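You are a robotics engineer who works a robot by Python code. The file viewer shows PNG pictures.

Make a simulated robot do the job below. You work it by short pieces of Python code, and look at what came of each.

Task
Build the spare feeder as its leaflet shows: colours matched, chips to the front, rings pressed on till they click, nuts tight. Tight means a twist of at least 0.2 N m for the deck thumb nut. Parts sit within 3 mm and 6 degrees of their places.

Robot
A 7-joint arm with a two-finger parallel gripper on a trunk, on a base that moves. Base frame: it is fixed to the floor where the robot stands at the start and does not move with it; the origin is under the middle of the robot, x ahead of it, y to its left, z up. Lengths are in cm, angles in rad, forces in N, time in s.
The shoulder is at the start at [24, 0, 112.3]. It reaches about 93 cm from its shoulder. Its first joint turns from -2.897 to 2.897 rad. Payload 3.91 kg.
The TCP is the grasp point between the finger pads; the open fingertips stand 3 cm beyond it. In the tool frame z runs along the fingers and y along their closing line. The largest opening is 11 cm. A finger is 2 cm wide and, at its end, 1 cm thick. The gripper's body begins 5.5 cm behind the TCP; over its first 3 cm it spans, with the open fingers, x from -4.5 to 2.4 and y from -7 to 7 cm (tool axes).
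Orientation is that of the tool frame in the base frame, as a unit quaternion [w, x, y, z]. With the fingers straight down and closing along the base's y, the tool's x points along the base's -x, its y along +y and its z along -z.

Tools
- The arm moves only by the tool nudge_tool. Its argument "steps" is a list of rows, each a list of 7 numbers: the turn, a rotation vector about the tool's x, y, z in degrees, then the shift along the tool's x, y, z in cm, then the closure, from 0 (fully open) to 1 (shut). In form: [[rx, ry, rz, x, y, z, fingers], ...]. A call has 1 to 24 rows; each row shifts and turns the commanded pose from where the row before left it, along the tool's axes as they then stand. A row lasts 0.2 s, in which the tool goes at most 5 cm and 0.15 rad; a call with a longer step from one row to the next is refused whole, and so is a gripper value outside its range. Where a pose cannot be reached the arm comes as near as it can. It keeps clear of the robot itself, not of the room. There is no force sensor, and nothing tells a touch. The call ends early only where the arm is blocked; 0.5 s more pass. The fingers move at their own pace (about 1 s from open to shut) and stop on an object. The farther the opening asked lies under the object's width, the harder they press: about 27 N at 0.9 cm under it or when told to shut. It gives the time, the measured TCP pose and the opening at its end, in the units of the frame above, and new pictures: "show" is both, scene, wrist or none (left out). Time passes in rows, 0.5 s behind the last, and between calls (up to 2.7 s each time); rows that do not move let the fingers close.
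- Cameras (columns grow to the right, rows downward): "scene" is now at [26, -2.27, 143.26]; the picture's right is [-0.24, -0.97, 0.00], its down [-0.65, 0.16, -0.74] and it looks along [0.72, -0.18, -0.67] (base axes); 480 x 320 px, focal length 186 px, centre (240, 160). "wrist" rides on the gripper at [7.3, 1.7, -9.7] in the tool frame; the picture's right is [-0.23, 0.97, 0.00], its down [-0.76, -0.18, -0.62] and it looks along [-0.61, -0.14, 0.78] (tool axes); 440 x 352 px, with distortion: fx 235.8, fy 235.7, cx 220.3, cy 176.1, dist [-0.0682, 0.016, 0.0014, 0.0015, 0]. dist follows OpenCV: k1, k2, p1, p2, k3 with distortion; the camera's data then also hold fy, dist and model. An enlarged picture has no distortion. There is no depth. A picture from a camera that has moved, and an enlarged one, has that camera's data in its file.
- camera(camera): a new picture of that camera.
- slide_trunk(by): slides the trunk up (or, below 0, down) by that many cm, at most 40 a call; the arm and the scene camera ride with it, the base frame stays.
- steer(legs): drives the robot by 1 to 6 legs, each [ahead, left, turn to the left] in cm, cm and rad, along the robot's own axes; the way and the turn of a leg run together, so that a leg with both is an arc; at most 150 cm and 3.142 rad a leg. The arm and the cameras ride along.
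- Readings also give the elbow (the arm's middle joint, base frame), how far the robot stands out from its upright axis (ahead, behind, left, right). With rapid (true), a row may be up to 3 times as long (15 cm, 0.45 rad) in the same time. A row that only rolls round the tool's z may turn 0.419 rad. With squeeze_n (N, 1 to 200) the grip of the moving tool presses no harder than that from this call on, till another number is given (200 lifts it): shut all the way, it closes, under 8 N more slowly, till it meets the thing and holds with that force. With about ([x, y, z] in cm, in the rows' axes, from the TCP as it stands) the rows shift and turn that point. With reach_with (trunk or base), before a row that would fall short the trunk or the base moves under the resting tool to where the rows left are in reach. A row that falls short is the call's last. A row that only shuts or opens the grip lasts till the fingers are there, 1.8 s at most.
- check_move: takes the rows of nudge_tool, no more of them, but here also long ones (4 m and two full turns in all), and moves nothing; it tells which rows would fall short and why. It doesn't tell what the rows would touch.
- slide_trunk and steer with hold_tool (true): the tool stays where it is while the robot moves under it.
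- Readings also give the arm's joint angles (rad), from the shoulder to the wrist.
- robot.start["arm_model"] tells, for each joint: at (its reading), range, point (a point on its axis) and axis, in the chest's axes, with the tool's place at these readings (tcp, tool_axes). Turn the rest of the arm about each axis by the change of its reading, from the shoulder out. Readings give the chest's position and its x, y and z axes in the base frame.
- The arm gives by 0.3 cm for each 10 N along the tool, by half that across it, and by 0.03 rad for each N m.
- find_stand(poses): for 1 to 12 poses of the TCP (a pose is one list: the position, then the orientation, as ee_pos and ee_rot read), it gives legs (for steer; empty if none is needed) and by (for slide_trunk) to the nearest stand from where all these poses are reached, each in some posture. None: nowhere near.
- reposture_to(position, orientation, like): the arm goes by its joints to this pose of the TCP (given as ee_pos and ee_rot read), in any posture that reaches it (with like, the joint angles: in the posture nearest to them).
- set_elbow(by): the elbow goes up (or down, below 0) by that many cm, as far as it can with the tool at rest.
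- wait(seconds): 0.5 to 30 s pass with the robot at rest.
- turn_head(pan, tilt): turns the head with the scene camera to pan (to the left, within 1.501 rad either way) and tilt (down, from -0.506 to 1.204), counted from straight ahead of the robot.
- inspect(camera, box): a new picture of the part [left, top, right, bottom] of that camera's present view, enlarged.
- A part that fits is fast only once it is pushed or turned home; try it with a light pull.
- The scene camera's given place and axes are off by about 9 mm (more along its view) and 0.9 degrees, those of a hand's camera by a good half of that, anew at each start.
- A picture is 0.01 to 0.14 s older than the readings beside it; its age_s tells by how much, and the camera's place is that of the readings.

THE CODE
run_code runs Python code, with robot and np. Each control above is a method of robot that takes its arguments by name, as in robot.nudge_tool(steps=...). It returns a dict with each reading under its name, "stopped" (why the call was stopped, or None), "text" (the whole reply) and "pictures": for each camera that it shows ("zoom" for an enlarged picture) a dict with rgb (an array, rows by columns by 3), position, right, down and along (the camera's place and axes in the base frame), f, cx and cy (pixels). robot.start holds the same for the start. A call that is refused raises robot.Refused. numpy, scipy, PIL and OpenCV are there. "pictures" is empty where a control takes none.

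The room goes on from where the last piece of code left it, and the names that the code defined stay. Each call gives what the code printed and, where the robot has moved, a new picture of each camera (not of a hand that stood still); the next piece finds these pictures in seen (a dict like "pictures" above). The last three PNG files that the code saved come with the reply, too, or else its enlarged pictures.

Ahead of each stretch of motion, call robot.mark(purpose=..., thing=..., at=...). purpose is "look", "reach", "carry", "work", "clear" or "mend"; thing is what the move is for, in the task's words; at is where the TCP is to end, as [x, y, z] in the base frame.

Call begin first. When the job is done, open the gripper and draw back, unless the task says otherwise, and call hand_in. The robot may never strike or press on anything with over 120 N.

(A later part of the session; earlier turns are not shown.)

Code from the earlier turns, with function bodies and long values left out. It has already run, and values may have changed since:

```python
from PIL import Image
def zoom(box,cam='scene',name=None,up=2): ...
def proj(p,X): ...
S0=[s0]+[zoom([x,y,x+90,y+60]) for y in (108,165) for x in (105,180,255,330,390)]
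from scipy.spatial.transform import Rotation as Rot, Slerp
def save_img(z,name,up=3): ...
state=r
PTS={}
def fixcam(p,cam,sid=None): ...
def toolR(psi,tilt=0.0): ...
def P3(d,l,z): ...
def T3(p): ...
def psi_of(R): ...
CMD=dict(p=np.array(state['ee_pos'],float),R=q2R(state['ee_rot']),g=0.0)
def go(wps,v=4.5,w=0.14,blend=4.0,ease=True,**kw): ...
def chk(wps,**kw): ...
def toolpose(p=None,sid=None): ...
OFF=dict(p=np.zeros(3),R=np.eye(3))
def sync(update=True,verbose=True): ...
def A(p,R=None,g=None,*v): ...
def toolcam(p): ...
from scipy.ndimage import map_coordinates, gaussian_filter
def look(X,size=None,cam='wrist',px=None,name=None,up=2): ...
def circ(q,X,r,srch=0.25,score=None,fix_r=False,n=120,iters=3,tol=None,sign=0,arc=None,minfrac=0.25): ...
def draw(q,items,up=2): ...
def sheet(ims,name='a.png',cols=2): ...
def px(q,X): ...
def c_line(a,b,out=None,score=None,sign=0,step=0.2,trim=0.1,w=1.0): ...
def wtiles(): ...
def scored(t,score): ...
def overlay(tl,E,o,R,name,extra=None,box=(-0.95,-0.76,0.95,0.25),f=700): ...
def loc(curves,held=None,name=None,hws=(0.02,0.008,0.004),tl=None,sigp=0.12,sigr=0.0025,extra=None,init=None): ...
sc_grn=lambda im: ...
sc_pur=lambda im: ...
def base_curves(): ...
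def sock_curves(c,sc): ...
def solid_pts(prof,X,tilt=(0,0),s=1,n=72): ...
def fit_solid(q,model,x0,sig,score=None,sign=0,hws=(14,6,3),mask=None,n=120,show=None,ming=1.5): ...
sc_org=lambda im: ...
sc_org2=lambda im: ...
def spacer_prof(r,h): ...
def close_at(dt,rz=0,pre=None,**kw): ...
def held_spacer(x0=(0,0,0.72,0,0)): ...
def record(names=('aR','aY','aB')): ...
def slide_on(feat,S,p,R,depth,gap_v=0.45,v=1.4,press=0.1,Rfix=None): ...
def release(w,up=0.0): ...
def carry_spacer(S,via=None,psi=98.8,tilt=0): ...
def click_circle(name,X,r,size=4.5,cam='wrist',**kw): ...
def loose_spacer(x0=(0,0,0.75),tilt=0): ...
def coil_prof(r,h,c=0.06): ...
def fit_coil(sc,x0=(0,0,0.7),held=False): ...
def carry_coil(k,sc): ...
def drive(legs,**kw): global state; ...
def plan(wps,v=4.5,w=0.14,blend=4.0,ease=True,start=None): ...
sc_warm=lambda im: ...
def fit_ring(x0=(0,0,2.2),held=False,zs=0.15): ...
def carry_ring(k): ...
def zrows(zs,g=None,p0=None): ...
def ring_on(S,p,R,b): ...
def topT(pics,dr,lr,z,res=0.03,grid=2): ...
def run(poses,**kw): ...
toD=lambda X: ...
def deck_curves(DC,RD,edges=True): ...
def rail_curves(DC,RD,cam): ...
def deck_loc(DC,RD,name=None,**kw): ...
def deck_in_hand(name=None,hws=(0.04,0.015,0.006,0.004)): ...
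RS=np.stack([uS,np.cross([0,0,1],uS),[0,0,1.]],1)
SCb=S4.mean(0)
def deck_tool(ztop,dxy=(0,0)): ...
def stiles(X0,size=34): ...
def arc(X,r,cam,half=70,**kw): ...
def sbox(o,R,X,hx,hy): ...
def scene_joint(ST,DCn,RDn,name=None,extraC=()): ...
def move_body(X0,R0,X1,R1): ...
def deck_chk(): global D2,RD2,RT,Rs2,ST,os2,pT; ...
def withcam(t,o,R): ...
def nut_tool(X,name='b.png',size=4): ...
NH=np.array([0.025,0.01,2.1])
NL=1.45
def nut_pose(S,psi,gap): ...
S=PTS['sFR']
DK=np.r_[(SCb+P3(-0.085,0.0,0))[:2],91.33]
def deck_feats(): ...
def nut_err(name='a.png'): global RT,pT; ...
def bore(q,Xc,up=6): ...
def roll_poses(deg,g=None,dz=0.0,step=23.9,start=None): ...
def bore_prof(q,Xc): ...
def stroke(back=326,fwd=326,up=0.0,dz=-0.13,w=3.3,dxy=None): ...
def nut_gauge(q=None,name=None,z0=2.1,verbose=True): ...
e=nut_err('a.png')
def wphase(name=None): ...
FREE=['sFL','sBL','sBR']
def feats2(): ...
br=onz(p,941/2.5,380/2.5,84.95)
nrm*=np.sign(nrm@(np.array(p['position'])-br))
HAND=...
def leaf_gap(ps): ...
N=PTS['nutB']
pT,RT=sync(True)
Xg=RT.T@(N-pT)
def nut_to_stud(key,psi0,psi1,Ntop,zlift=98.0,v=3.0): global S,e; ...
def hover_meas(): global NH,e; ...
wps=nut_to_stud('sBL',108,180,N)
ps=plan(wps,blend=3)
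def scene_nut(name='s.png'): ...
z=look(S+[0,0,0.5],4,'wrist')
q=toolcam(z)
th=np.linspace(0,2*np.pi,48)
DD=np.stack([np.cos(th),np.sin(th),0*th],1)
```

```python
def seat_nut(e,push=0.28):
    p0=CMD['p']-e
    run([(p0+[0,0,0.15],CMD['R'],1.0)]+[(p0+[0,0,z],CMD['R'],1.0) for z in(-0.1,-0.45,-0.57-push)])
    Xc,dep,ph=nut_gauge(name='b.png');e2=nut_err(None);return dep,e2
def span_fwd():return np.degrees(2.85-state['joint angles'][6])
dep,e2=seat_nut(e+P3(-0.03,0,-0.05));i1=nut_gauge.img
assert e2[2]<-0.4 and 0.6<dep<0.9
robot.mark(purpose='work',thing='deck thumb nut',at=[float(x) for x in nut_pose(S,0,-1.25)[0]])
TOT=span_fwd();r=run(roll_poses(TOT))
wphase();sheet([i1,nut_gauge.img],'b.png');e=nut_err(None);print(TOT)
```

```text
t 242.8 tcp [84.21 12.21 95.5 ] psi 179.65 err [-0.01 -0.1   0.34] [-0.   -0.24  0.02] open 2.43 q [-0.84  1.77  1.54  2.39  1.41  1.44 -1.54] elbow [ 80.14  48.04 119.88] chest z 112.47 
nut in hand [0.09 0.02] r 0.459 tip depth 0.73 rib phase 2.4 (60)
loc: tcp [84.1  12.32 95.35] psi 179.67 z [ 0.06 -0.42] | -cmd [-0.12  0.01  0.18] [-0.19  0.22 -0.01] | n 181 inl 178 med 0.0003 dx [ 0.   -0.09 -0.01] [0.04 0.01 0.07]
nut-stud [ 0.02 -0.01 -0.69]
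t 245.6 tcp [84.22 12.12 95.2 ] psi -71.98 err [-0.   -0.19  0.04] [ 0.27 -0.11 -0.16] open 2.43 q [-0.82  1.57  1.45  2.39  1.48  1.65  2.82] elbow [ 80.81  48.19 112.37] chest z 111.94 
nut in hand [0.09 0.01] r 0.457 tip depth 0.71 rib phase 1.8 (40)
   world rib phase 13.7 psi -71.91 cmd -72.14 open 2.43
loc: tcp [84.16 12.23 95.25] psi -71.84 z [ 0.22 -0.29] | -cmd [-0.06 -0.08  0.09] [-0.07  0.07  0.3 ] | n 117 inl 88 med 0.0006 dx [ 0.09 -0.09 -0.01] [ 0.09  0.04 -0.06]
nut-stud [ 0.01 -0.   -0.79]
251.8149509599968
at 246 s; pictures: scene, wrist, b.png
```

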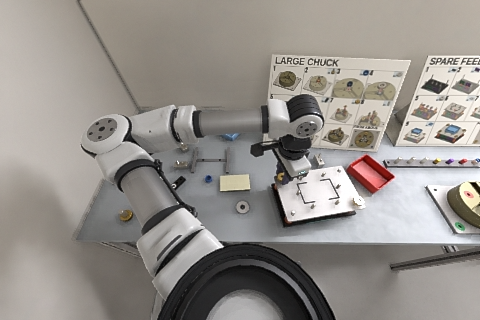

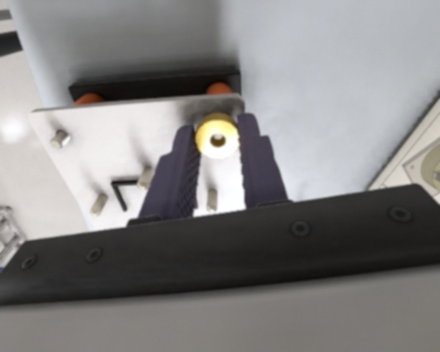

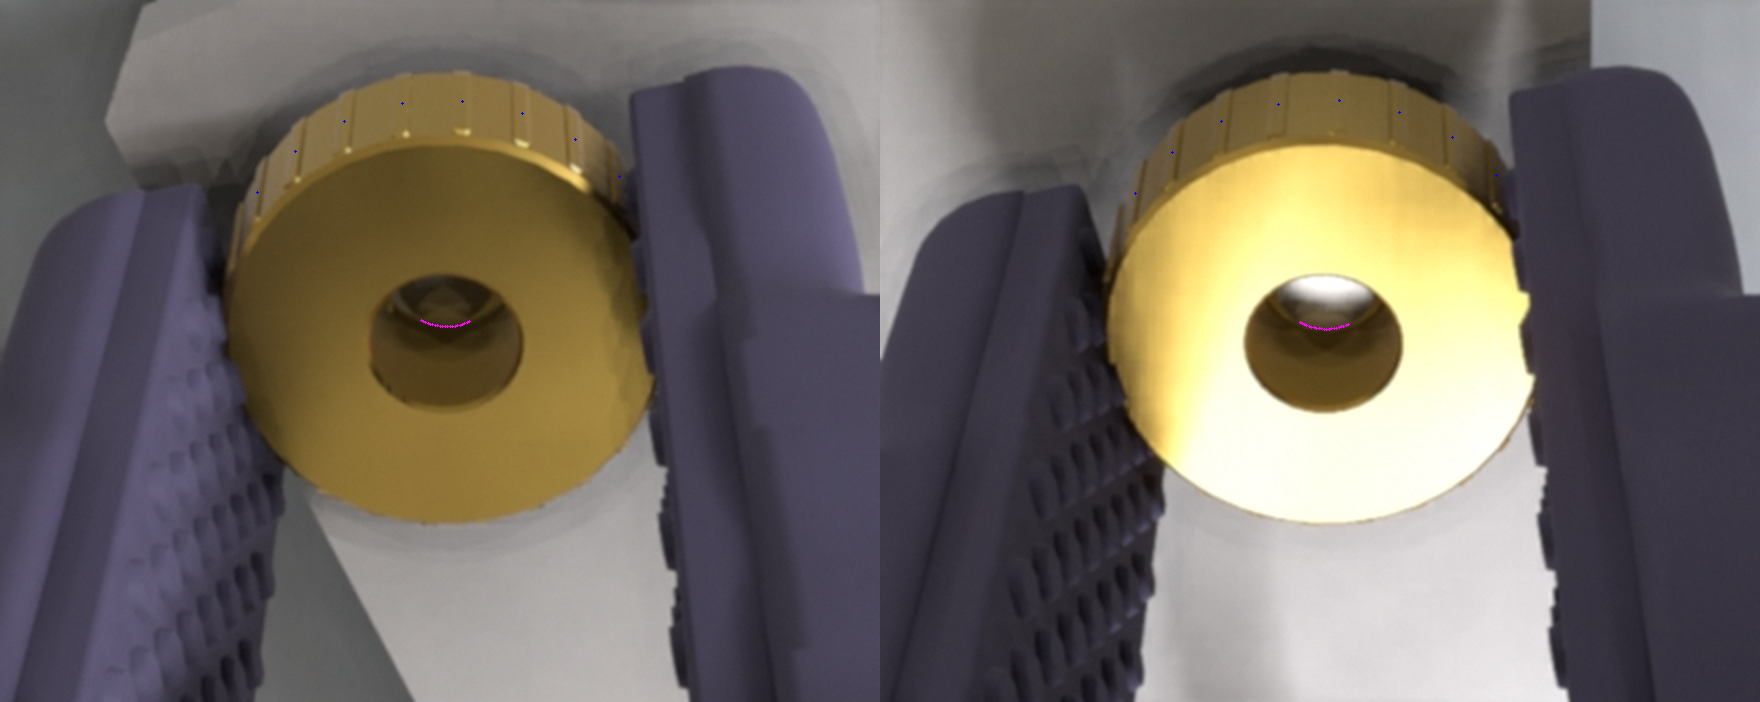

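```python
def turns(n,first_up=0.06):
    global TOT,e
    ims=[]
    for k in range(n):
        back=np.degrees(state['joint angles'][6]+2.88)
        stroke(back=back,up=first_up if k==0 else 0.01)
        assert 2.35<state['opening']<2.56
        f=span_fwd();run(roll_poses(f,dz=-0.135*f/328));TOT+=f
        Xc,dep,ph=nut_gauge();ims.append(nut_gauge.img[150:550,200:700]);e=nut_err(None);print('total',TOT)
        if state['opening']>2.475:print('slipping');break
    sheet(ims,'b.png',3);return dep
dep=turns(3)
```

```text
t 250.2 tcp [84.18 12.18 95.19] psi -105.25 err [-0.05 -0.13 -0.03] [ 0.03  0.24 -0.19] open 2.43 q [-0.83  1.95  1.59  2.39  1.33  1.28 -2.82] elbow [ 79.11  46.99 125.08] chest z 111.93 
t 253.6 tcp [84.24 12.16 95.08] psi -70.12 err [ 0.02 -0.15 -0.01] [ 0.19  0.14 -0.42] open 2.43 q [-0.82  1.57  1.46  2.39  1.5   1.65  2.79] elbow [ 80.89  48.31 112.41] chest z 112.24 
nut in hand [-0. -0.] r 0.459 tip depth 0.57 rib phase 13.6 (38)
loc: tcp [84.17 12.27 95.05] psi -70.03 z [ 0.2  -0.17] | -cmd [-0.06 -0.04 -0.04] [0.06 0.09 0.51] | n 118 inl 89 med 0.0005 dx [ 0.15 -0.08  0.05] [ 0.09  0.09 -0.06]
nut-stud [ 0.01  0.05 -0.99]
total 576.9112039172259
t 258.2 tcp [84.2  12.14 95.06] psi -105.55 err [-0.02 -0.16 -0.04] [ 0.03 -0.02 -0.17] open 2.44 q [-0.83  1.92  1.59  2.4   1.35  1.3  -2.83] elbow [ 78.98  46.78 124.25] chest z 111.92 
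t 261.6 tcp [84.16 12.25 94.87] psi -70.60 err [-0.06 -0.06 -0.1 ] [ 0.35 -0.02 -0.33] open 2.44 q [-0.82  1.58  1.46  2.39  1.48  1.63  2.8 ] elbow [ 80.88  48.05 112.4 ] chest z 111.87 
nut in hand [ 0.   -0.01] r 0.459 tip depth 0.43 rib phase 9.1 (39)
loc: tcp [84.19 12.23 94.9 ] psi -70.40 z [-0.08 -0.37] | -cmd [-0.03 -0.08 -0.07] [-0.14  0.36  0.54] | n 117 inl 82 med 0.0008 dx [ 0.12 -0.01 -0.01] [ 0.05  0.06 -0.07]
nut-stud [ 0.02 -0.   -1.14]
total 902.1220484334812
t 266.3 tcp [84.12 12.19 94.88] psi -105.14 err [-0.1  -0.12 -0.1 ] [-0.18  0.14 -0.29] open 2.46 q [-0.83  1.91  1.59  2.4   1.36  1.31 -2.84] elbow [ 79.17  47.13 123.88] chest z 112.07 
t 269.7 tcp [84.22 12.16 94.69] psi -71.41 err [-0.01 -0.15 -0.15] [-0.14 -0.5   0.08] open 2.46 q [-0.82  1.57  1.46  2.4   1.49  1.64  2.81] elbow [ 80.49  48.09 112.37] chest z 111.76 
nut in hand [ 0.03 -0.01] r 0.461 tip depth 0.29 rib phase 4.6 (38)
loc: tcp [84.17 12.22 94.78] psi -71.39 z [ 0.62 -0.51] | -cmd [-0.05 -0.09 -0.06] [-0.28 -0.33 -0.06] | n 115 inl 85 med 0.0007 dx [ 0.09 -0.13 -0.  ] [ 0.1   0.04 -0.05]
nut-stud [ 0.04 -0.02 -1.26]
total 1228.0204423038936
at 270 s; pictures: scene, wrist, b.png
```

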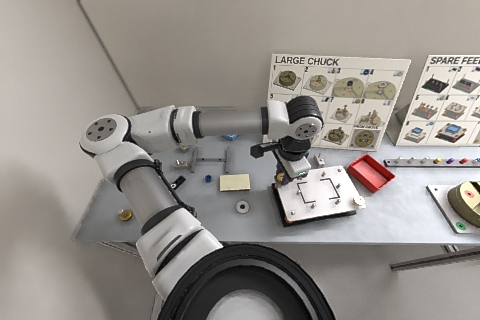

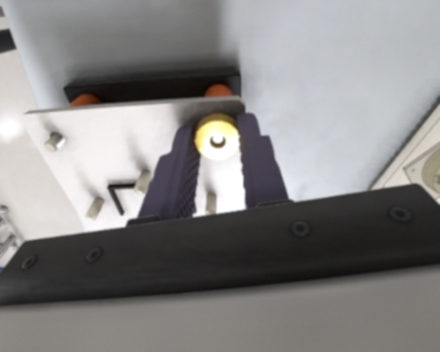

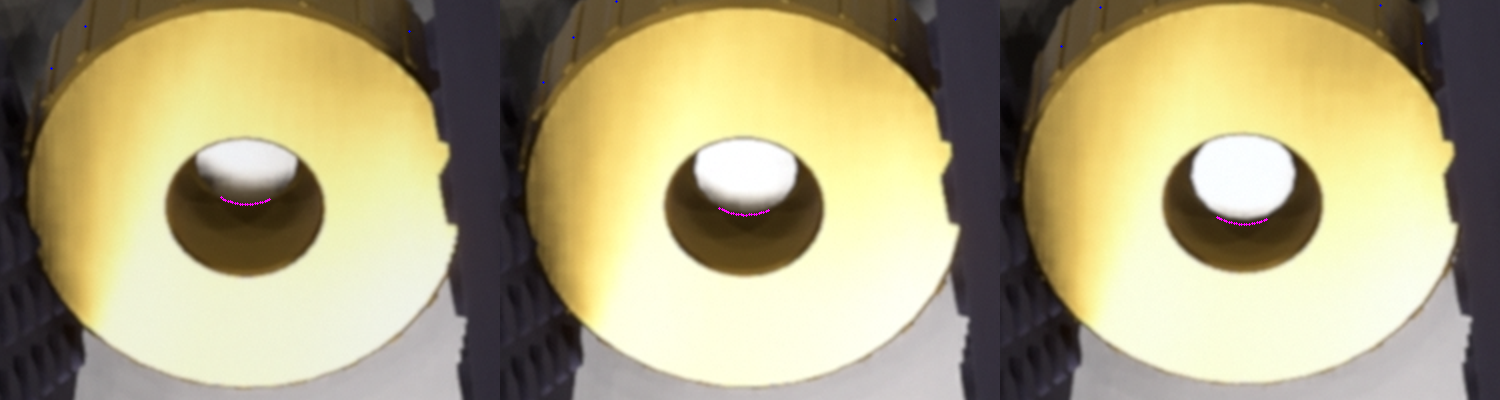

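```python
def finish(back=290,f1=205):
    stroke(back=back,up=0.03)
    run(roll_poses(f1,dz=-0.05));w0=wphase();ims=[nut_gauge.img]
    for k in range(3):
        if span_fwd()<37.5:print('out of range');break
        run(roll_poses(37.5,step=14));w1=wphase();ims.append(nut_gauge.img);d=(w1-w0+7.5)%15-7.5;print('nut followed by',d);w0=w1
        if abs(d)<1.8:break
    sheet(ims[-2:],'b.png')
finish(back=300,f1=205)
```

```text
t 274.3 tcp [84.16 12.13 94.82] psi -131.38 err [-0.07 -0.18 -0.05] [-0.28 -0.3   0.04] open 2.46 q [-0.84  1.86  1.57  2.4   1.38  1.35 -2.39] elbow [ 79.27  47.58 122.05] chest z 111.99 
t 276.7 tcp [84.22 12.27 94.61] psi 23.95 err [-0.   -0.04 -0.21] [-0.31 -0.17 -0.28] open 2.46 q [-0.82  1.64  1.49  2.39  1.47  1.58  1.15] elbow [ 80.69  48.26 114.32] chest z 111.72 
nut in hand [-0.01 -0.02] r 0.465 tip depth 0.26 rib phase 5.0 (59)
   world rib phase 11.3 psi 23.73 cmd 23.66 open 2.46
t 278.0 tcp [84.12 12.38 94.61] psi -13.59 err [-0.1   0.07 -0.21] [-0.48  0.43 -0.25] open 2.44 q [-0.82  1.62  1.48  2.39  1.47  1.6   1.8 ] elbow [ 80.8   48.08 113.8 ] chest z 111.73 
nut in hand [-0.04  0.02] r 0.298 tip depth 0.01 rib phase 0.3 (43)
   world rib phase 13.9 psi -13.59 cmd -13.84 open 2.44
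nut followed by 2.5854850750489238
t 279.2 tcp [84.16 12.22 94.57] psi -51.01 err [-0.06 -0.08 -0.25] [-0.17  0.4  -0.33] open 2.44 q [-0.82  1.59  1.47  2.39  1.48  1.62  2.46] elbow [ 80.79  48.3  112.92] chest z 111.73 
nut in hand [0.05 0.02] r 0.299 tip depth 0.01 rib phase 1.4 (35)
   world rib phase 7.5 psi -51.03 cmd -51.34 open 2.44
nut followed by -6.423629321930294
out of range
at 279 s; pictures: scene, wrist, b.png
```

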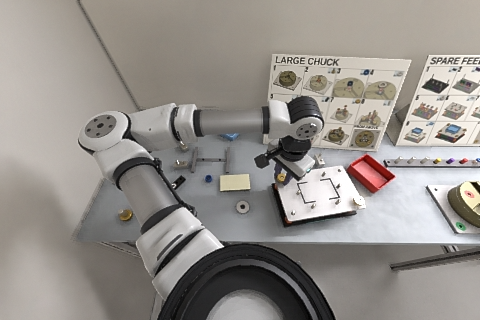

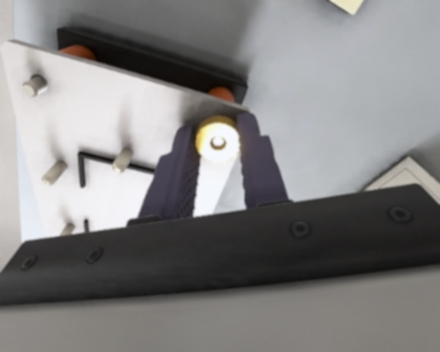

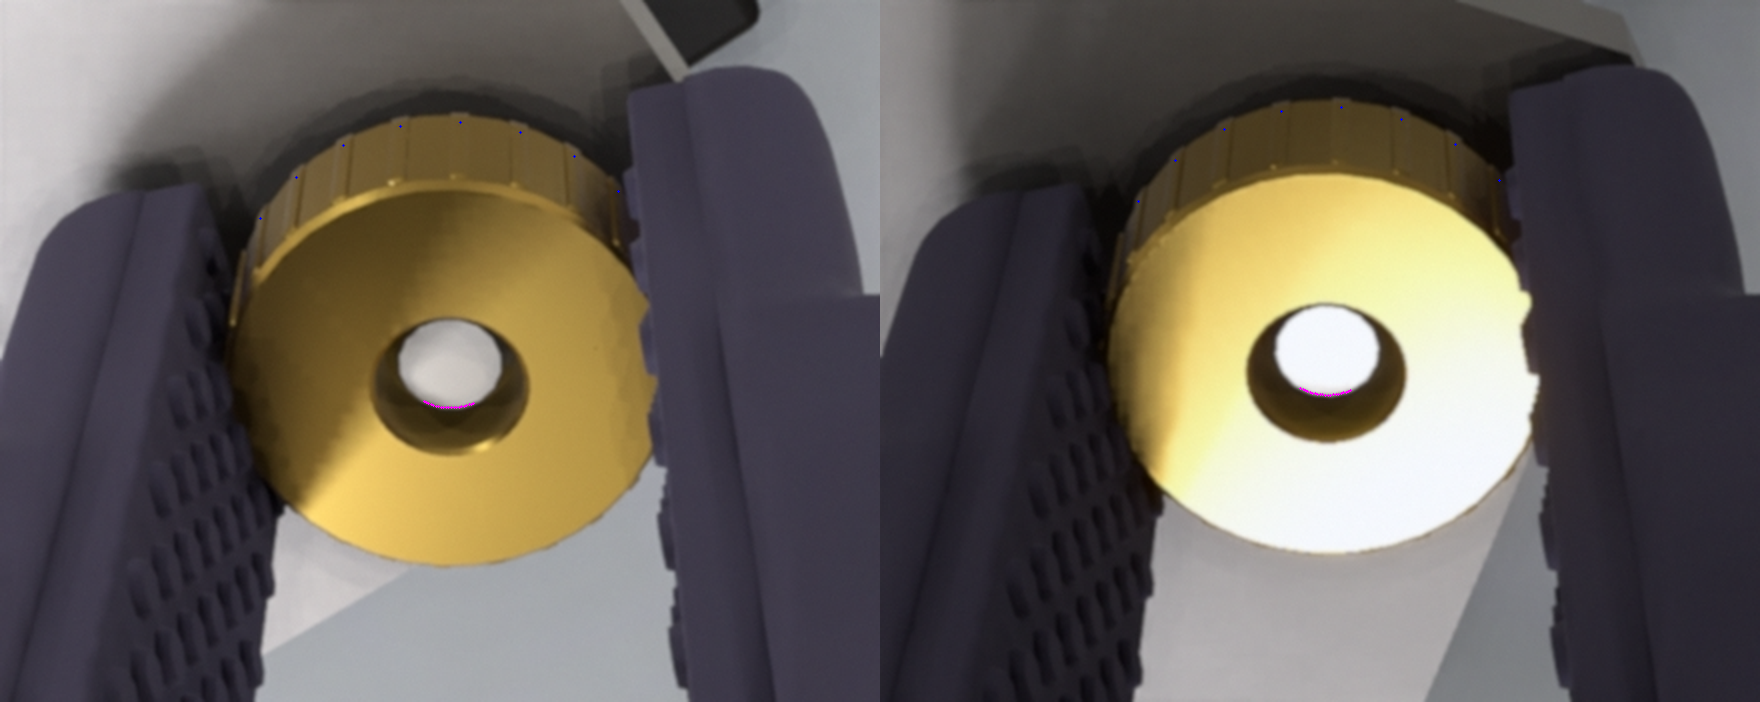

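```python
GL=[]
def nut_gauge(q=None,name=None,z0=2.1,verbose=True):
    if q is None:
        p,R=toolpose();q=toolcam(look(p+R@np.array([0,0,z0]),4,'wrist'))
    GL.append(q)
    X1=circ(q,[0,0,z0],1.27,srch=0.25)[0]
    Xc,rc,e,fr=circ(q,X1,0.455,srch=0.07)
    if rc<0.445:Xc=np.r_[(X1[:2]+Xc[:2])/2,z0]
    o=q['position'];im=gaussian_filter(q['rgb'].astype(float),(0.8,0.8,0));S_=lambda P:np.stack([map_coordinates(im[...,c],proj(q,P)[0][:,::-1].T,order=1) for c in range(3)],-1)
    a0=np.arctan2(-(o-Xc)[1],-(o-Xc)[0]);th=a0+np.radians(np.linspace(-30,30,21));D=np.stack([np.cos(th),np.sin(th),0*th],1)
    ds=np.arange(0.0,1.1,0.01);pr=np.array([S_(Xc+[0,0,d]+0.295*D).mean(0) for d in ds]);b=pr[:,2]/pr[:,0];k=np.argmax(b);j=k
    thr=b[:k].min()+0.4*(min(b[k],0.75)-b[:k].min()) if k else 0
    while j>0 and b[j]>thr:j-=1
    dep=ds[j]+0.005
    th2=a0+np.pi+np.radians(np.arange(-38,38,0.25));D2_=np.stack([np.cos(th2),np.sin(th2),0*th2],1)
    rib=np.mean([S_(Xc+[0,0,d]+1.31*D2_).sum(1) for d in np.linspace(0.2,0.7,11)],0);h=np.abs(np.gradient(rib));h=np.minimum(h,np.percentile(h,90));h-=h.mean()
    c=(h*np.hanning(len(h))*np.exp(24j*th2)).sum();ph=np.degrees(np.angle(c))/24
    if verbose:print('nut in hand',Xc[:2],'r %.3f'%rc,'tip depth %.2f'%dep,'rib phase %.1f (%.0f)'%(ph%15,abs(c)))
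    img=draw(q,[(proj(q,Xc+[0,0,dep]+0.295*D)[0],(255,0,255)),(proj(q,np.array([Xc+[0,0,0.45]+1.31*np.array([np.cos(a),np.sin(a),0]) for a in np.radians(ph+15*np.arange(-3,5))]))[0],(0,0,255))],2)
    if name:Image.fromarray(img).save(name)
    nut_gauge.img=img;return Xc,dep,ph%15
w0=wphase();i1=nut_gauge.img
r=run(roll_poses(22.5,step=12))
w1=wphase();sheet([i1,nut_gauge.img],'b.png');e=nut_err(None)
```

```text
nut in hand [-0.1  -0.02] r 0.465 tip depth 0.18 rib phase 0.8 (31)
   world rib phase 6.9 psi -51.03 cmd -51.34 open 2.44
t 280.1 tcp [84.16 12.21 94.58] psi -73.60 err [-0.07 -0.1  -0.24] [-0.13 -0.02 -0.23] open 2.49 q [-0.82  1.58  1.46  2.4   1.49  1.63  2.85] elbow [ 80.84  48.07 112.48] chest z 111.73 
nut in hand [-0.07 -0.02] r 0.466 tip depth 0.18 rib phase 8.7 (36)
   world rib phase 7.2 psi -73.44 cmd -73.84 open 2.49
loc: tcp [84.15 12.26 94.59] psi -73.39 z [ 0.47 -0.24] | -cmd [-0.08 -0.05 -0.23] [-0.02 -0.18  0.45] | n 113 inl 76 med 0.0007 dx [ 0.03 -0.08 -0.02] [ 0.08  0.01 -0.05]
nut-stud [ 0.01  0.03 -1.45]
at 280 s; pictures: scene, wrist, b.png
```

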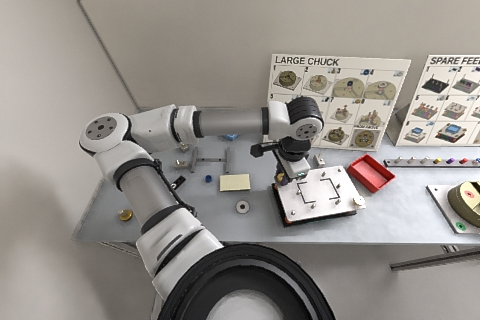

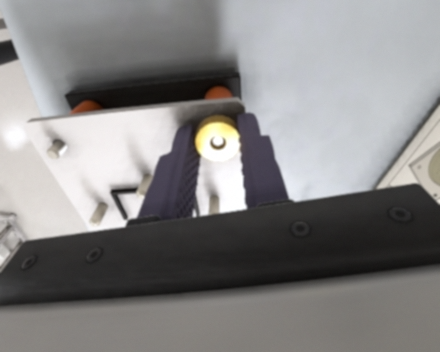

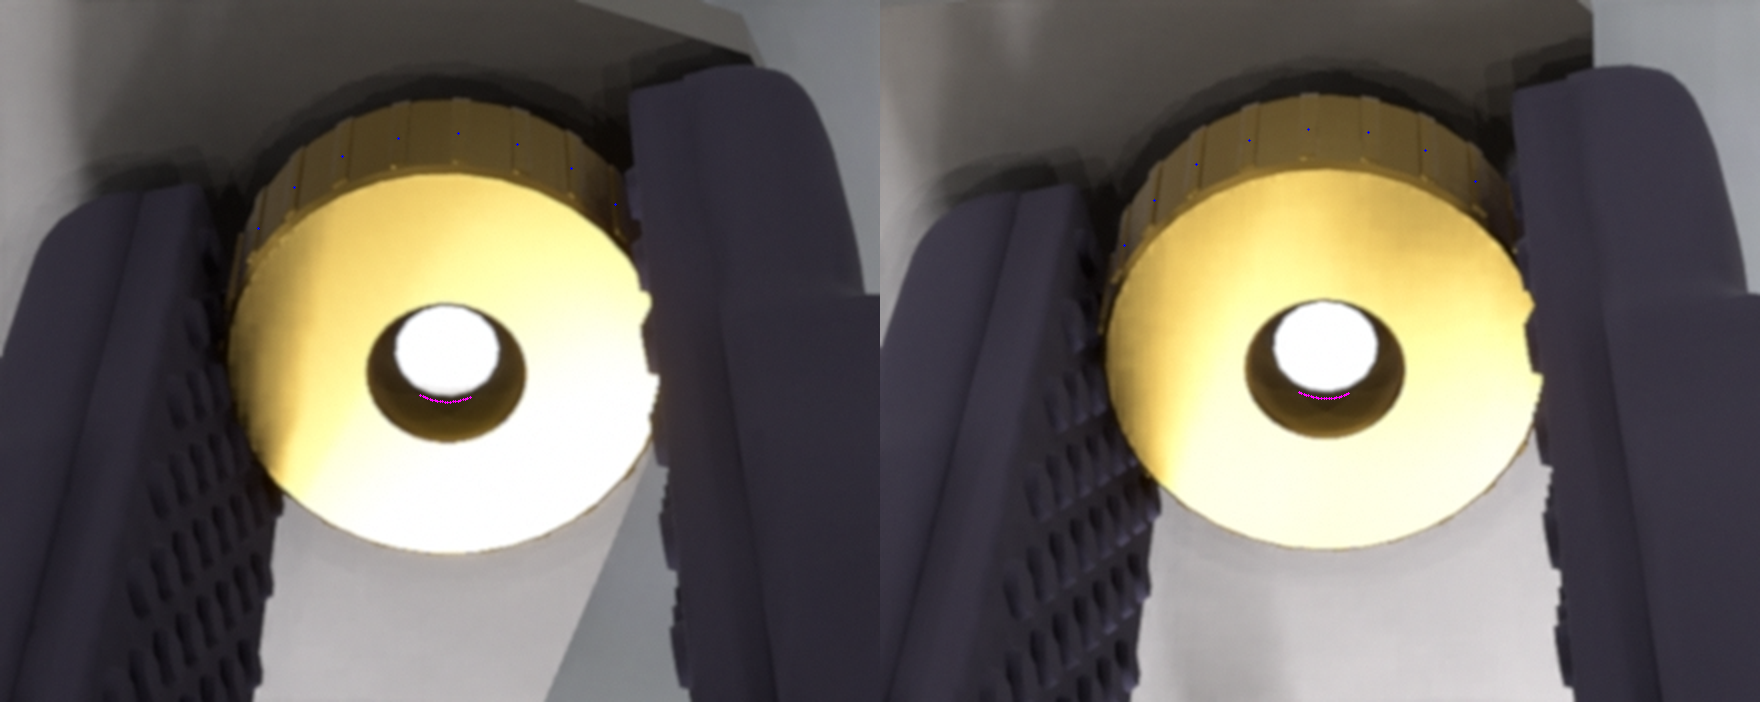

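```python
def feats3():
    C=feats2();cam=fixcam(wtiles()[0],'wrist')['position'];c=RS.T@(cam-DK);W=lambda u,v,z=0:DK+RS@np.array([u,v,z])
    for s in(1,-1):
        if c[0]*s>=10.9:C.append(c_line(W(11*s,-6.3,-0.7),W(11*s,6.3,-0.7),out=RS[:,0]*s,step=0.2,w=0.8))
    return C
def let_go():
    pA,RA=loc(feats3());robot.mark(purpose='clear',thing='deck thumb nut',at=[float(x) for x in CMD['p']+[0,0,3.5]])
    release(4.2);pB,RB=loc(feats3(),name='a.png');d=psi_of(RA)-psi_of(RB);print('spring back deg %.2f -> %.2f N m'%(d,np.radians(d)/0.03),T3(pB-pA));wphase()
let_go()
N=PTS['nutA'];print(T3(N))
for tl_ in(0,-6):
    R=toolR(25,tl_);pg=N-R@[0,0,2.1]
    print(tl_,robot.find_stand(poses=[[*map(float,pg),*map(float,np.roll(Rot.from_matrix(R).as_quat(),1))]])['text'])
    chk([(CMD['p']+[0,0,4.5],None,None),(pg+[0,0,8],R,None),(pg,R,None)],v=12,w=0.5)
z=look(N,12,'scene',name='s.png',up=2)
```

```text
loc: tcp [84.17 12.3  94.64] psi -73.40 z [ 0.49 -0.24] | -cmd [-0.05 -0.   -0.18] [-0.02 -0.2   0.43] | n 176 inl 143 med 0.0004 dx [ 0.05 -0.08 -0.08] [ 0.08  0.02 -0.03]
t 280.8 tcp [84.1  12.16 94.7 ] psi -73.60 err [-0.12 -0.15 -0.12] [ 0.2  -0.03 -0.23] open 4.15 q [-0.82  1.58  1.46  2.4   1.49  1.63  2.85] elbow [ 80.84  48.07 112.35] chest z 111.73 
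loc: tcp [84.05 12.28 94.65] psi -73.67 z [ 0.09 -0.34] | -cmd [-0.18 -0.03 -0.17] [-0.11  0.2   0.17] | n 183 inl 151 med 0.0003 dx [ 0.13 -0.    0.01] [0.02 0.07 0.01]
spring back deg 0.27 -> 0.16 N m [-0.13 -0.03  0.01]
nut in hand [-0.08  0.11] r 0.464 tip depth 0.18 rib phase 8.4 (46)
   world rib phase 7.1 psi -73.71 cmd -73.84 open 4.15
[119.74  45.29  86.15]
0 legs: [[15.0, 0.0, 0.0]]
by: 0.0
every row is in reach
-6 legs: [[7.5, 7.5, 0.0]]
by: 0.0
every row is in reach
at 281 s; pictures: scene, wrist, a.png, s.png
```

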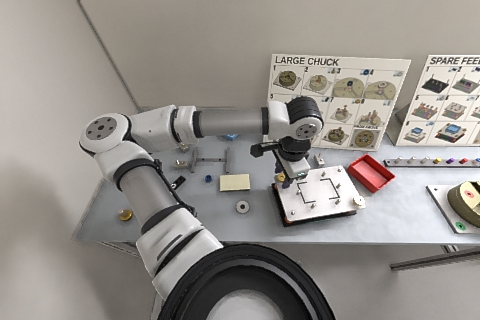

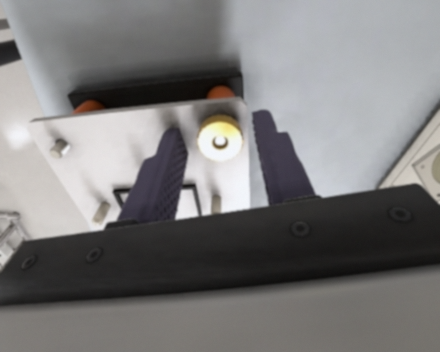

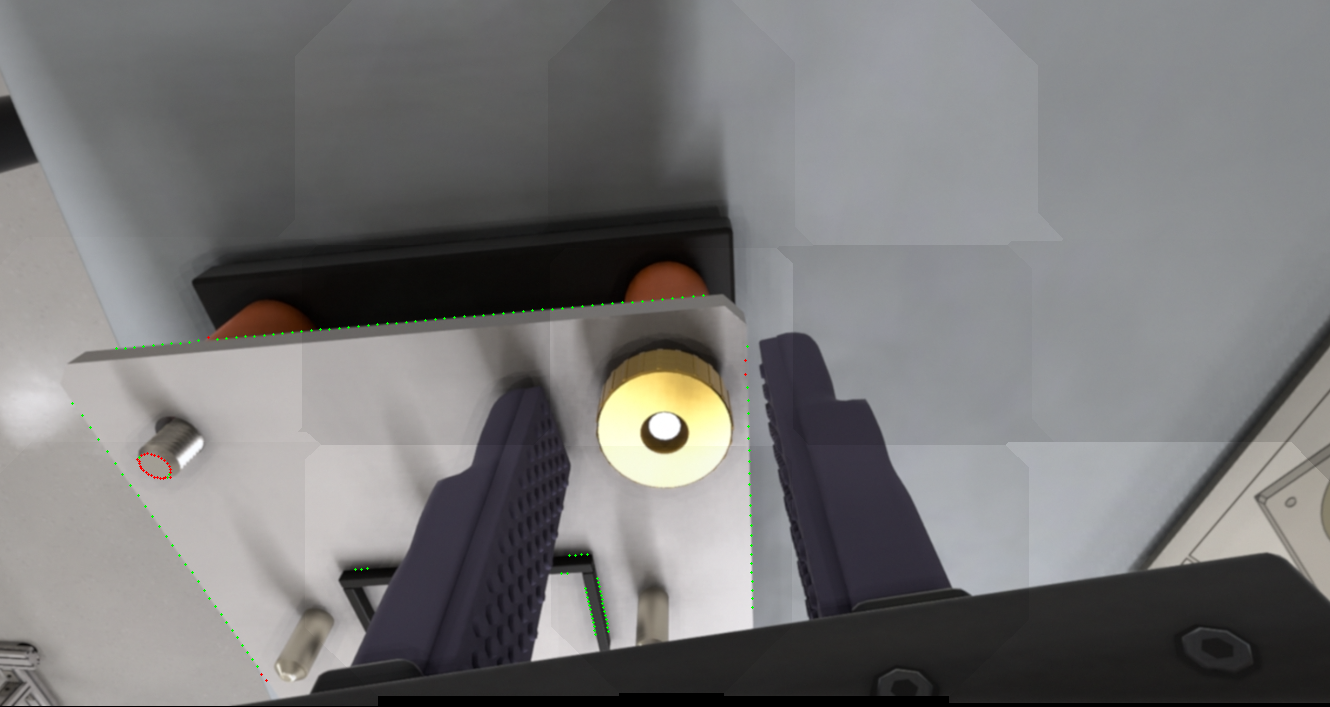

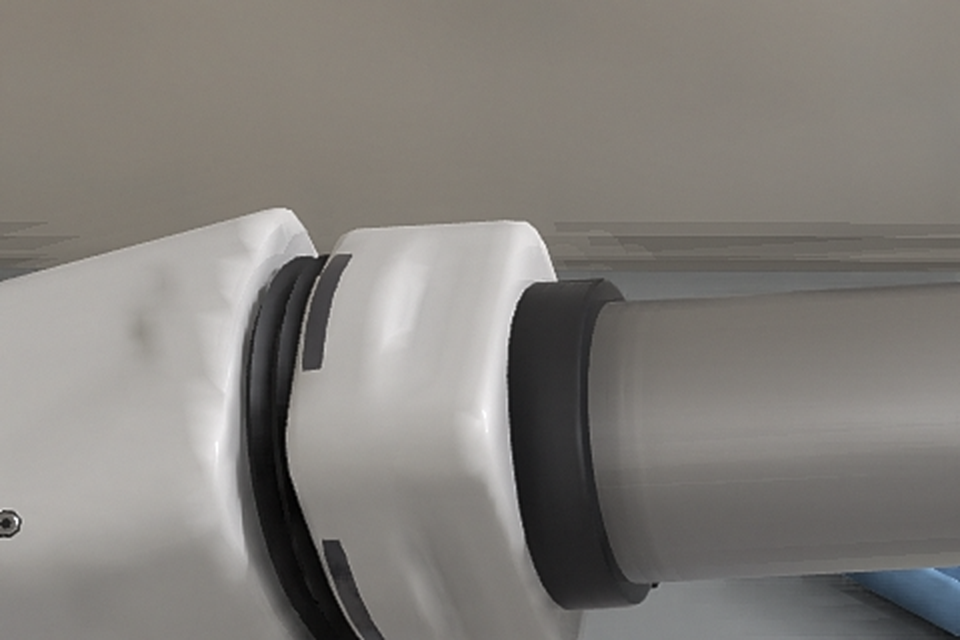

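```python
p0=robot.start['pictures']['scene'];save_img(p0,'a.png',3)
print(type(S0),len(S0) if hasattr(S0,'__len__') else '')
zz=zoom([40,0,200,107],'scene');z2=zoom([60,200,240,320],'scene')
sheet([np.array(Image.fromarray(x['rgb']).resize((960,640),Image.LANCZOS)) for x in(zz,z2)],'b.png')
print(robot.start['arm_model'])
```

```text
<class 'list'> 11
{'at': [-1.59017, 1.71426, 0.88366, 2.19562, 1.00758, 2.00992, 2.35585], 'range': [[-2.86234, 2.86234], [-1.15192, 2.16421], [-2.56563, 2.56563], [0.03491, 2.56563], [-2.86234, 2.86234], [-2.00713, 2.00713], [-3.00197, 3.00197]], 'point': [[10.0, 0.0, 10.0], [10.0, 0.0, 0.0], [9.79, 10.69, 1.54], [12.05, 35.36, 7.36], [20.96, 30.65, 13.97], [36.61, 14.98, 24.39], [36.61, 14.98, 17.39]], 'axis': [[0.0, 0.0, -1.0], [0.9998, 0.0193, 0.0], [-0.0191, 0.9895, 0.143], [0.6321, 0.1227, -0.7651], [0.6395, -0.6403, 0.4255], [0.7076, 0.7066, 0.0], [0.0003, -0.0002, -1.0]], 'slides': [False, False, False, False, False, False, False], 'tcp': [36.62, 14.97, 3.89], 'tool_axes': [[-1.0, 0.0003, -0.0003], [0.0003, 1.0, -0.0002], [0.0003, -0.0002, -1.0]]}
at 281 s; pictures: a.png, b.png
```

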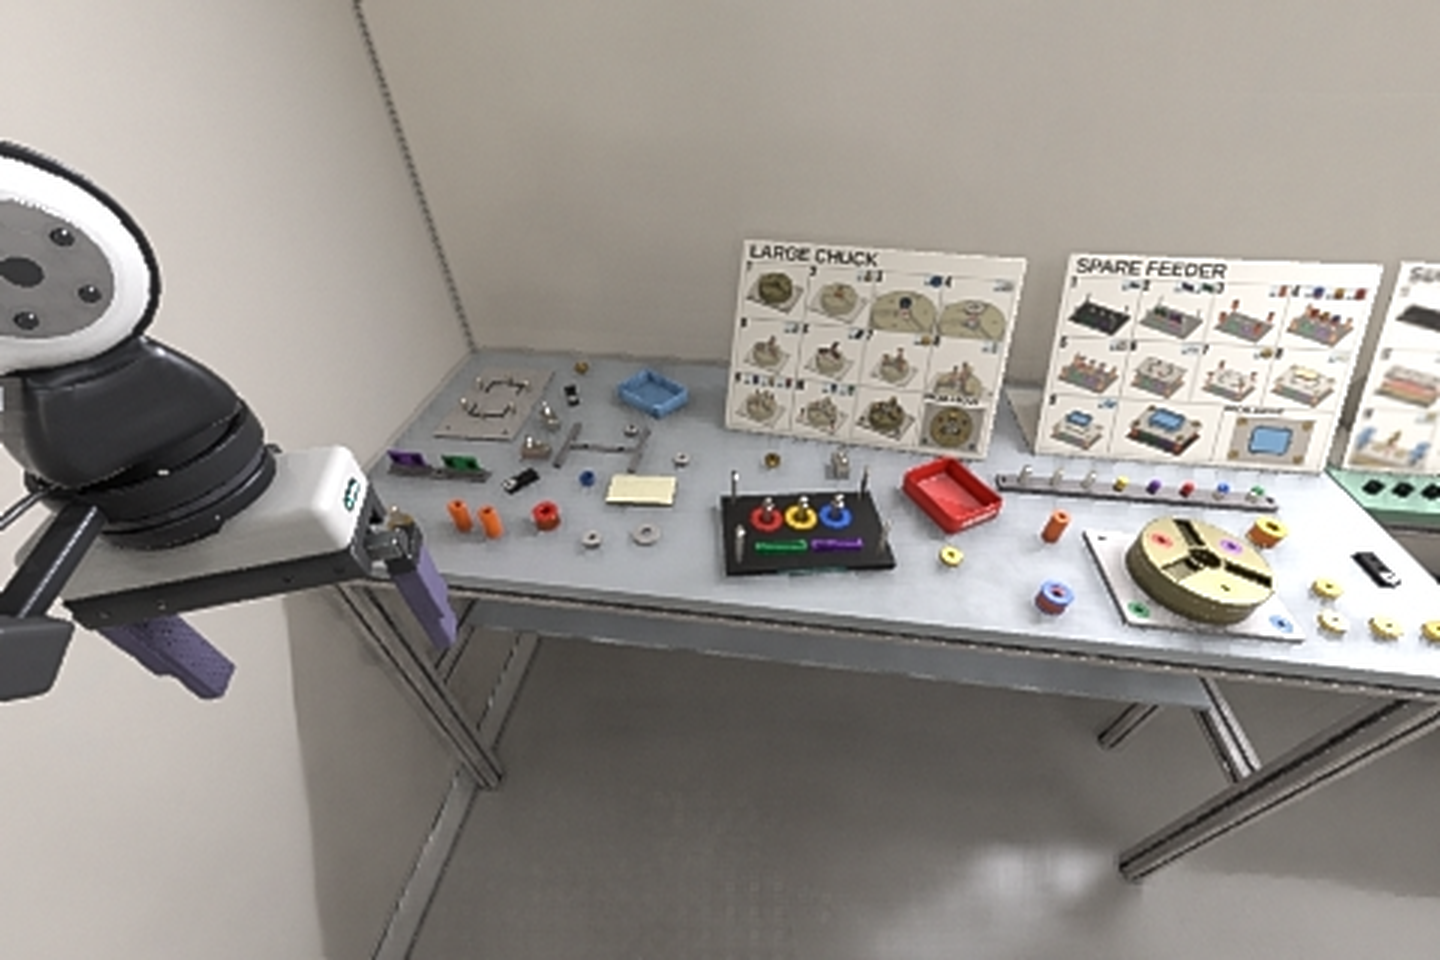

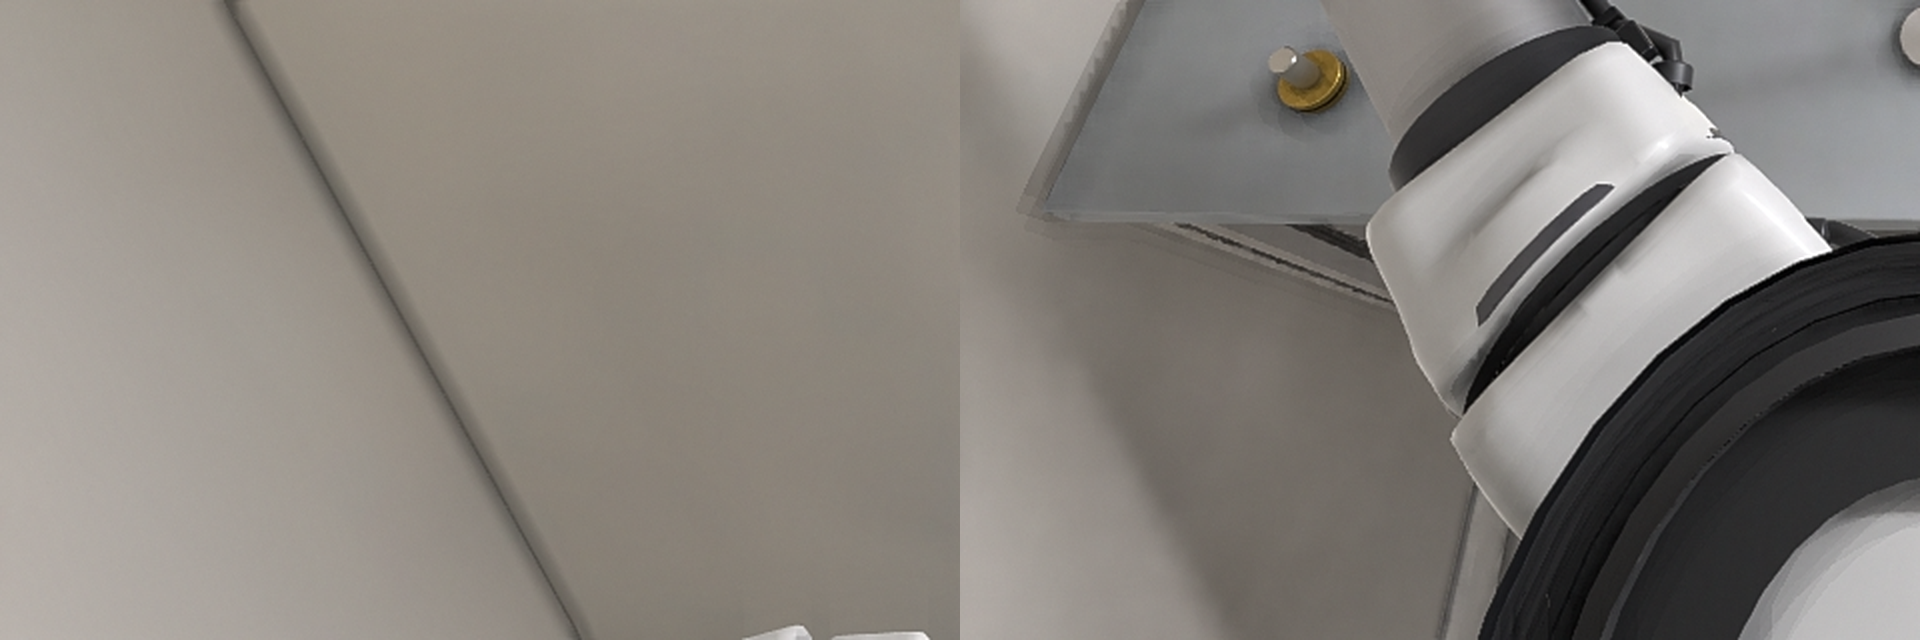

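```python
N=np.r_[PTS['nutA'][:2],86.38]
# refine on the ray of the earlier sightings
print(T3(PTS['nutA']))
N=P3(119.5,45.2,86.38)
OFF['p']=P3(-0.2,0.0,0.0);OFF['R']=Rot.from_rotvec(P3(0,np.radians(0.4),0)).as_matrix()
RA_=toolR(22,-7);pg=N-RA_@[0,0,2.1];ph_=pg-RA_[:,2]*3.2
wps=[(CMD['p']+[0,0,4.2],Rot.from_rotvec([0,0,np.radians(12)]).as_matrix()@CMD['R'],None,2.4),A(P3(97,33,98.5),toolR(-22,-3),None,4.6),A(pg-RA_[:,2]*8.5+P3(-1,0,0),toolR(16,-7),None,4.6),A(ph_,RA_,None,2.6)]
ps=plan(wps,blend=4.0);print(len(ps))
for p,R,g in ps:
    H=np.array([T3(x) for x in p+HAND@R.T]);k=H[:,1]<17.5
    print(T3(p),'%.0f'%psi_of(R),'dmax %.1f'%H[:,0].max(),'leaf %.1f'%(((p+HAND@R.T-br)@nrm)[k].min() if k.any() else 99))
chk(wps,blend=4.0)
S=PTS['sFL']
chk([(CMD['p']+[0,0,4],None,None),(nut_pose(S,-70,2)[0],toolR(-70),None),(nut_pose(S,-70,-1.3)[0],toolR(-70),None),(nut_pose(S,-70,-1.3)[0],toolR(60),None),(nut_pose(S,-70,-1.3)[0],toolR(170),None),(nut_pose(S,-70,-1.3)[0],toolR(225),None)],v=5,w=0.4)
```

```text
[119.74  45.29  86.15]
15
[84.23 12.31 96.02] -70 dmax 92.4 leaf 17.6
[84.41 12.6  98.26] -63 dmax 92.7 leaf 18.5
[86.37 15.73 98.94] -55 dmax 94.7 leaf 17.5
[88.8  19.61 98.84] -48 dmax 97.0 leaf 19.8
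[91.24 23.49 98.74] -40 dmax 99.2 leaf 21.3
[93.67 27.38 98.64] -33 dmax 101.2 leaf 99.0
[96.2  31.19 98.53] -25 dmax 103.2 leaf 99.0
[99.55 34.3  98.31] -18 dmax 105.8 leaf 99.0
[103.48  36.63  98.01] -10 dmax 108.9 leaf 99.0
[107.44  38.91  97.69] -3 dmax 112.1 leaf 99.0
[111.41  41.2   97.38] 5 dmax 116.0 leaf 99.0
[115.37  43.48  97.06] 12 dmax 120.7 leaf 99.0
[117.87  44.72  95.31] 18 dmax 123.8 leaf 99.0
[118.72  44.9   92.88] 21 dmax 124.9 leaf 99.0
[119.1   44.96  91.64] 22 dmax 125.4 leaf 99.0
every row is in reach
would fall short: row 3, 4, 5, 6, 7, 8, 9, 10, 11, 12, 13, 14, 15, 16, 17, 18 (row 3: joint 4 at its end (1 is at the shoulder); short by 1.0 cm and 0.0 rad; the last pose is in reach with the trunk moved by -10.0 cm; with reach_with the robot looks for a place from which the rows are in reach)
at 281 s; pictures: scene, wrist
```

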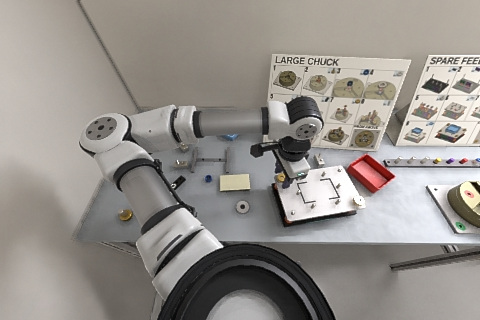

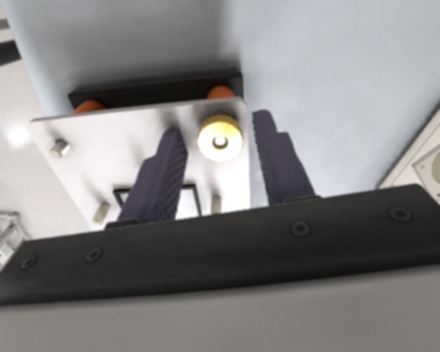

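```python
robot.mark(purpose='reach',thing='deck thumb nut',at=[float(x) for x in pg])
r=go(wps,blend=4.0)
pT,RT=sync(True)
def nut_world(N,name='b.png'):
    z=look(N,4,'wrist');q=fixcam(z,'wrist')
    X1,r1,e1,f1=circ(q,N,1.27,srch=0.5);X1,r1,e1,f1=circ(q,X1,1.27,srch=0.15);Xc,rc,e,fr=circ(q,X1,0.45,srch=0.08)
    print('rim',T3(X1),'%.3f %.2f'%(r1,f1),'bore',T3(Xc),'%.3f %.2f'%(rc,fr));Image.fromarray(draw(q,[(e,(0,255,0)),(e1,(255,0,255))],2)).save(name);return X1,r1
Nw,r1=nut_world(N);print(RT.T@(Nw-pT))
look(pT+[0,0,8],30,'scene',name='s.png',up=2);
```

```text
t 284.4 tcp [118.97  44.89  91.34] psi 22.34 err [-0.13 -0.07 -0.3 ] [-0.1   0.26 -0.33] open 4.15 q [-0.82  1.53  1.51  1.04  1.71  1.5   2.53] elbow [ 81.05  48.59 110.71] chest z 111.91 
cam-tcp [118.98  44.89  91.39] psi 22.34 zaxis(deg) [6.59 2.79] | minus cmd [-0.12 -0.07 -0.25] [0.13 0.27 0.34]
rim [119.53  45.04  86.38] 1.293 0.82 bore [119.54  45.04  86.38] 0.435 0.74
[ 0.07 -0.08  5.04]
at 284 s; pictures: scene, wrist, b.png, s.png
```

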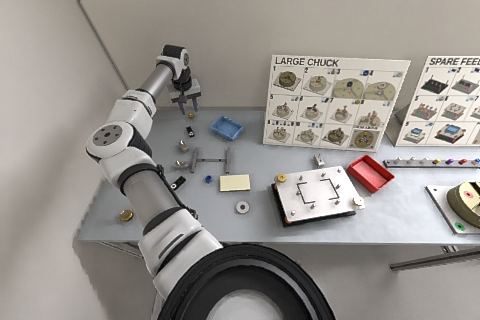

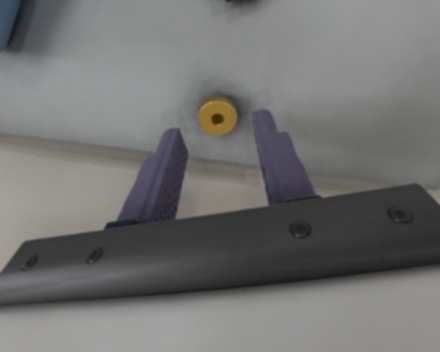

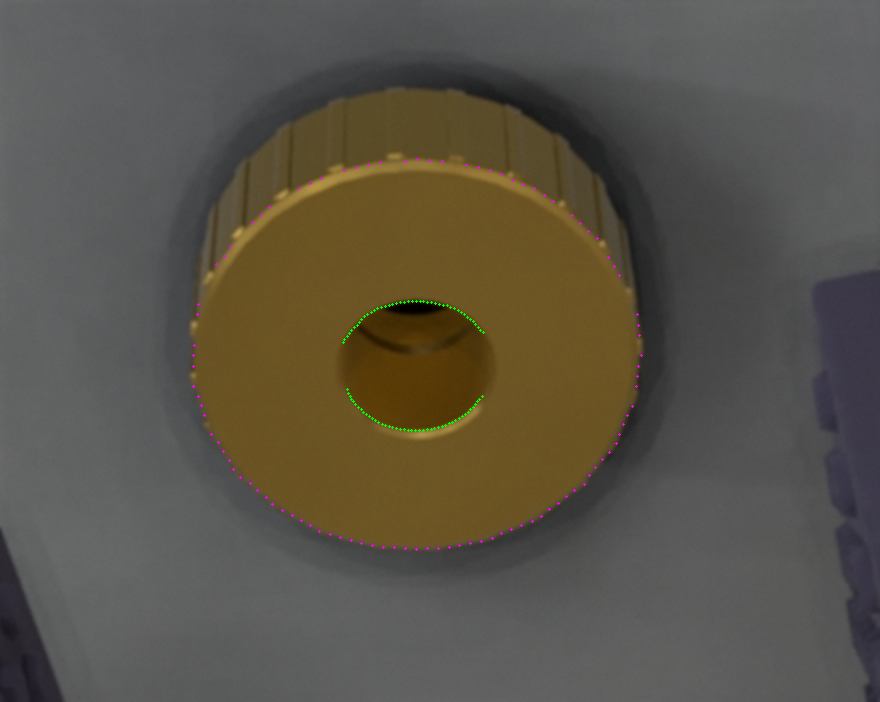

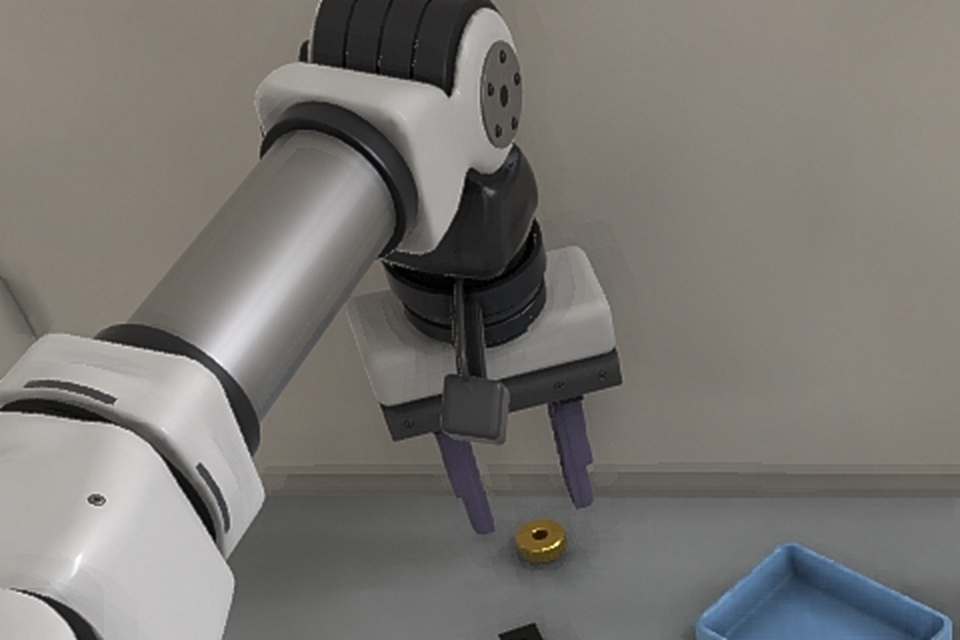

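```python
r=close_at((0.12,-0.08,2.95),0)
assert 2.35<state['opening']<2.56
pT,RT=sync(False);Nw,r1=nut_world(Nw);NHt=RT.T@(Nw-pT);AX=RT.T@np.array([0,0,-1.]);print(NHt,AX)
RG=RT.copy();psiG=psi_of(RG)
def RZ(deg):return Rot.from_rotvec([0,0,np.radians(deg)]).as_matrix()
OFF['p']=P3(-0.1,-0.08,0.0);OFF['R']=Rot.from_rotvec(P3(np.radians(0.1),np.radians(0.2),0)).as_matrix()
S=PTS['sBR'];RSt=RZ(190-psiG)@RG;pS=S+[0,0,0.55+NL]-RSt@NHt
wps=[A(pT+P3(-1.5,-0.8,8.5),RZ(14)@RG,None,3.2),A(P3(96,28,98.3),RZ(62)@RG,None,4.6),A(P3(87.5,10,98.3),RZ(115)@RG,None,4.6),A(pS+[0,0,1.7],RZ(162)@RG,None,4.0),A(pS,RSt,None,1.2)]
ps=plan(wps,blend=6.0,w=0.147);print(len(ps))
for p,R,g in ps:
    H=np.array([T3(x) for x in p+HAND@R.T]);k=H[:,1]<17.5
    print(T3(p),'%.0f'%psi_of(R),'leaf %.1f'%(((p+HAND@R.T-br)@nrm)[k].min() if k.any() else 99))
chk(wps,blend=6.0,w=0.147)
```

```text
t 286.3 tcp [119.12  45.    88.38] psi 22.36 err [-0.25  0.02 -0.32] [-0.33  0.26 -0.32] open 2.46 q [-0.81  1.5   1.54  1.02  1.72  1.46  2.54] elbow [ 80.71  48.01 109.2 ] chest z 111.91 
cam-tcp [119.05  44.83  88.42] psi 22.33 zaxis(deg) [6.55 2.76] | minus cmd [-0.32 -0.14 -0.28] [0.11 0.31 0.33]
rim [119.35  44.97  86.38] 1.288 0.70 bore [119.39  44.98  86.38] 0.463 0.76
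[-0.07  0.02  2.07] [ 0.12 -0.    0.99]
23
[119.06  44.81  90.22] 25 leaf 99.0
[118.41  44.49  93.25] 30 leaf 99.0
[117.08  43.63  95.88] 36 leaf 99.0
[114.1   41.47  97.15] 44 leaf 99.0
[110.51  38.8   97.38] 52 leaf 99.0
[106.92  36.13  97.61] 60 leaf 99.0
[103.33  33.46  97.84] 68 leaf 99.0
[99.76 30.75 98.06] 76 leaf 99.0
[96.64 27.59 98.22] 84 leaf 15.3
[94.9  25.16 98.28] 93 leaf 15.1
[93.45 22.48 98.3 ] 101 leaf 14.8
[92.14 19.69 98.3 ] 109 leaf 14.4
[90.82 16.91 98.3 ] 117 leaf 13.9
[89.55 14.11 98.3 ] 125 leaf 13.9
[88.56 11.25 98.3 ] 134 leaf 13.7
[87.93  8.49 98.29] 142 leaf 13.3
[87.59  5.8  98.28] 150 leaf 12.8
[87.51  3.05 98.27] 158 leaf 12.4
[87.47  0.29 98.26] 166 leaf 12.1
[87.43 -2.47 98.25] 175 leaf 12.0
[87.4  -5.19 98.21] -177 leaf 11.3
[87.39 -5.73 97.13] -172 leaf 10.5
[87.39 -5.73 96.54] -170 leaf 10.2
every row is in reach
at 286 s; pictures: scene, wrist, b.png
```

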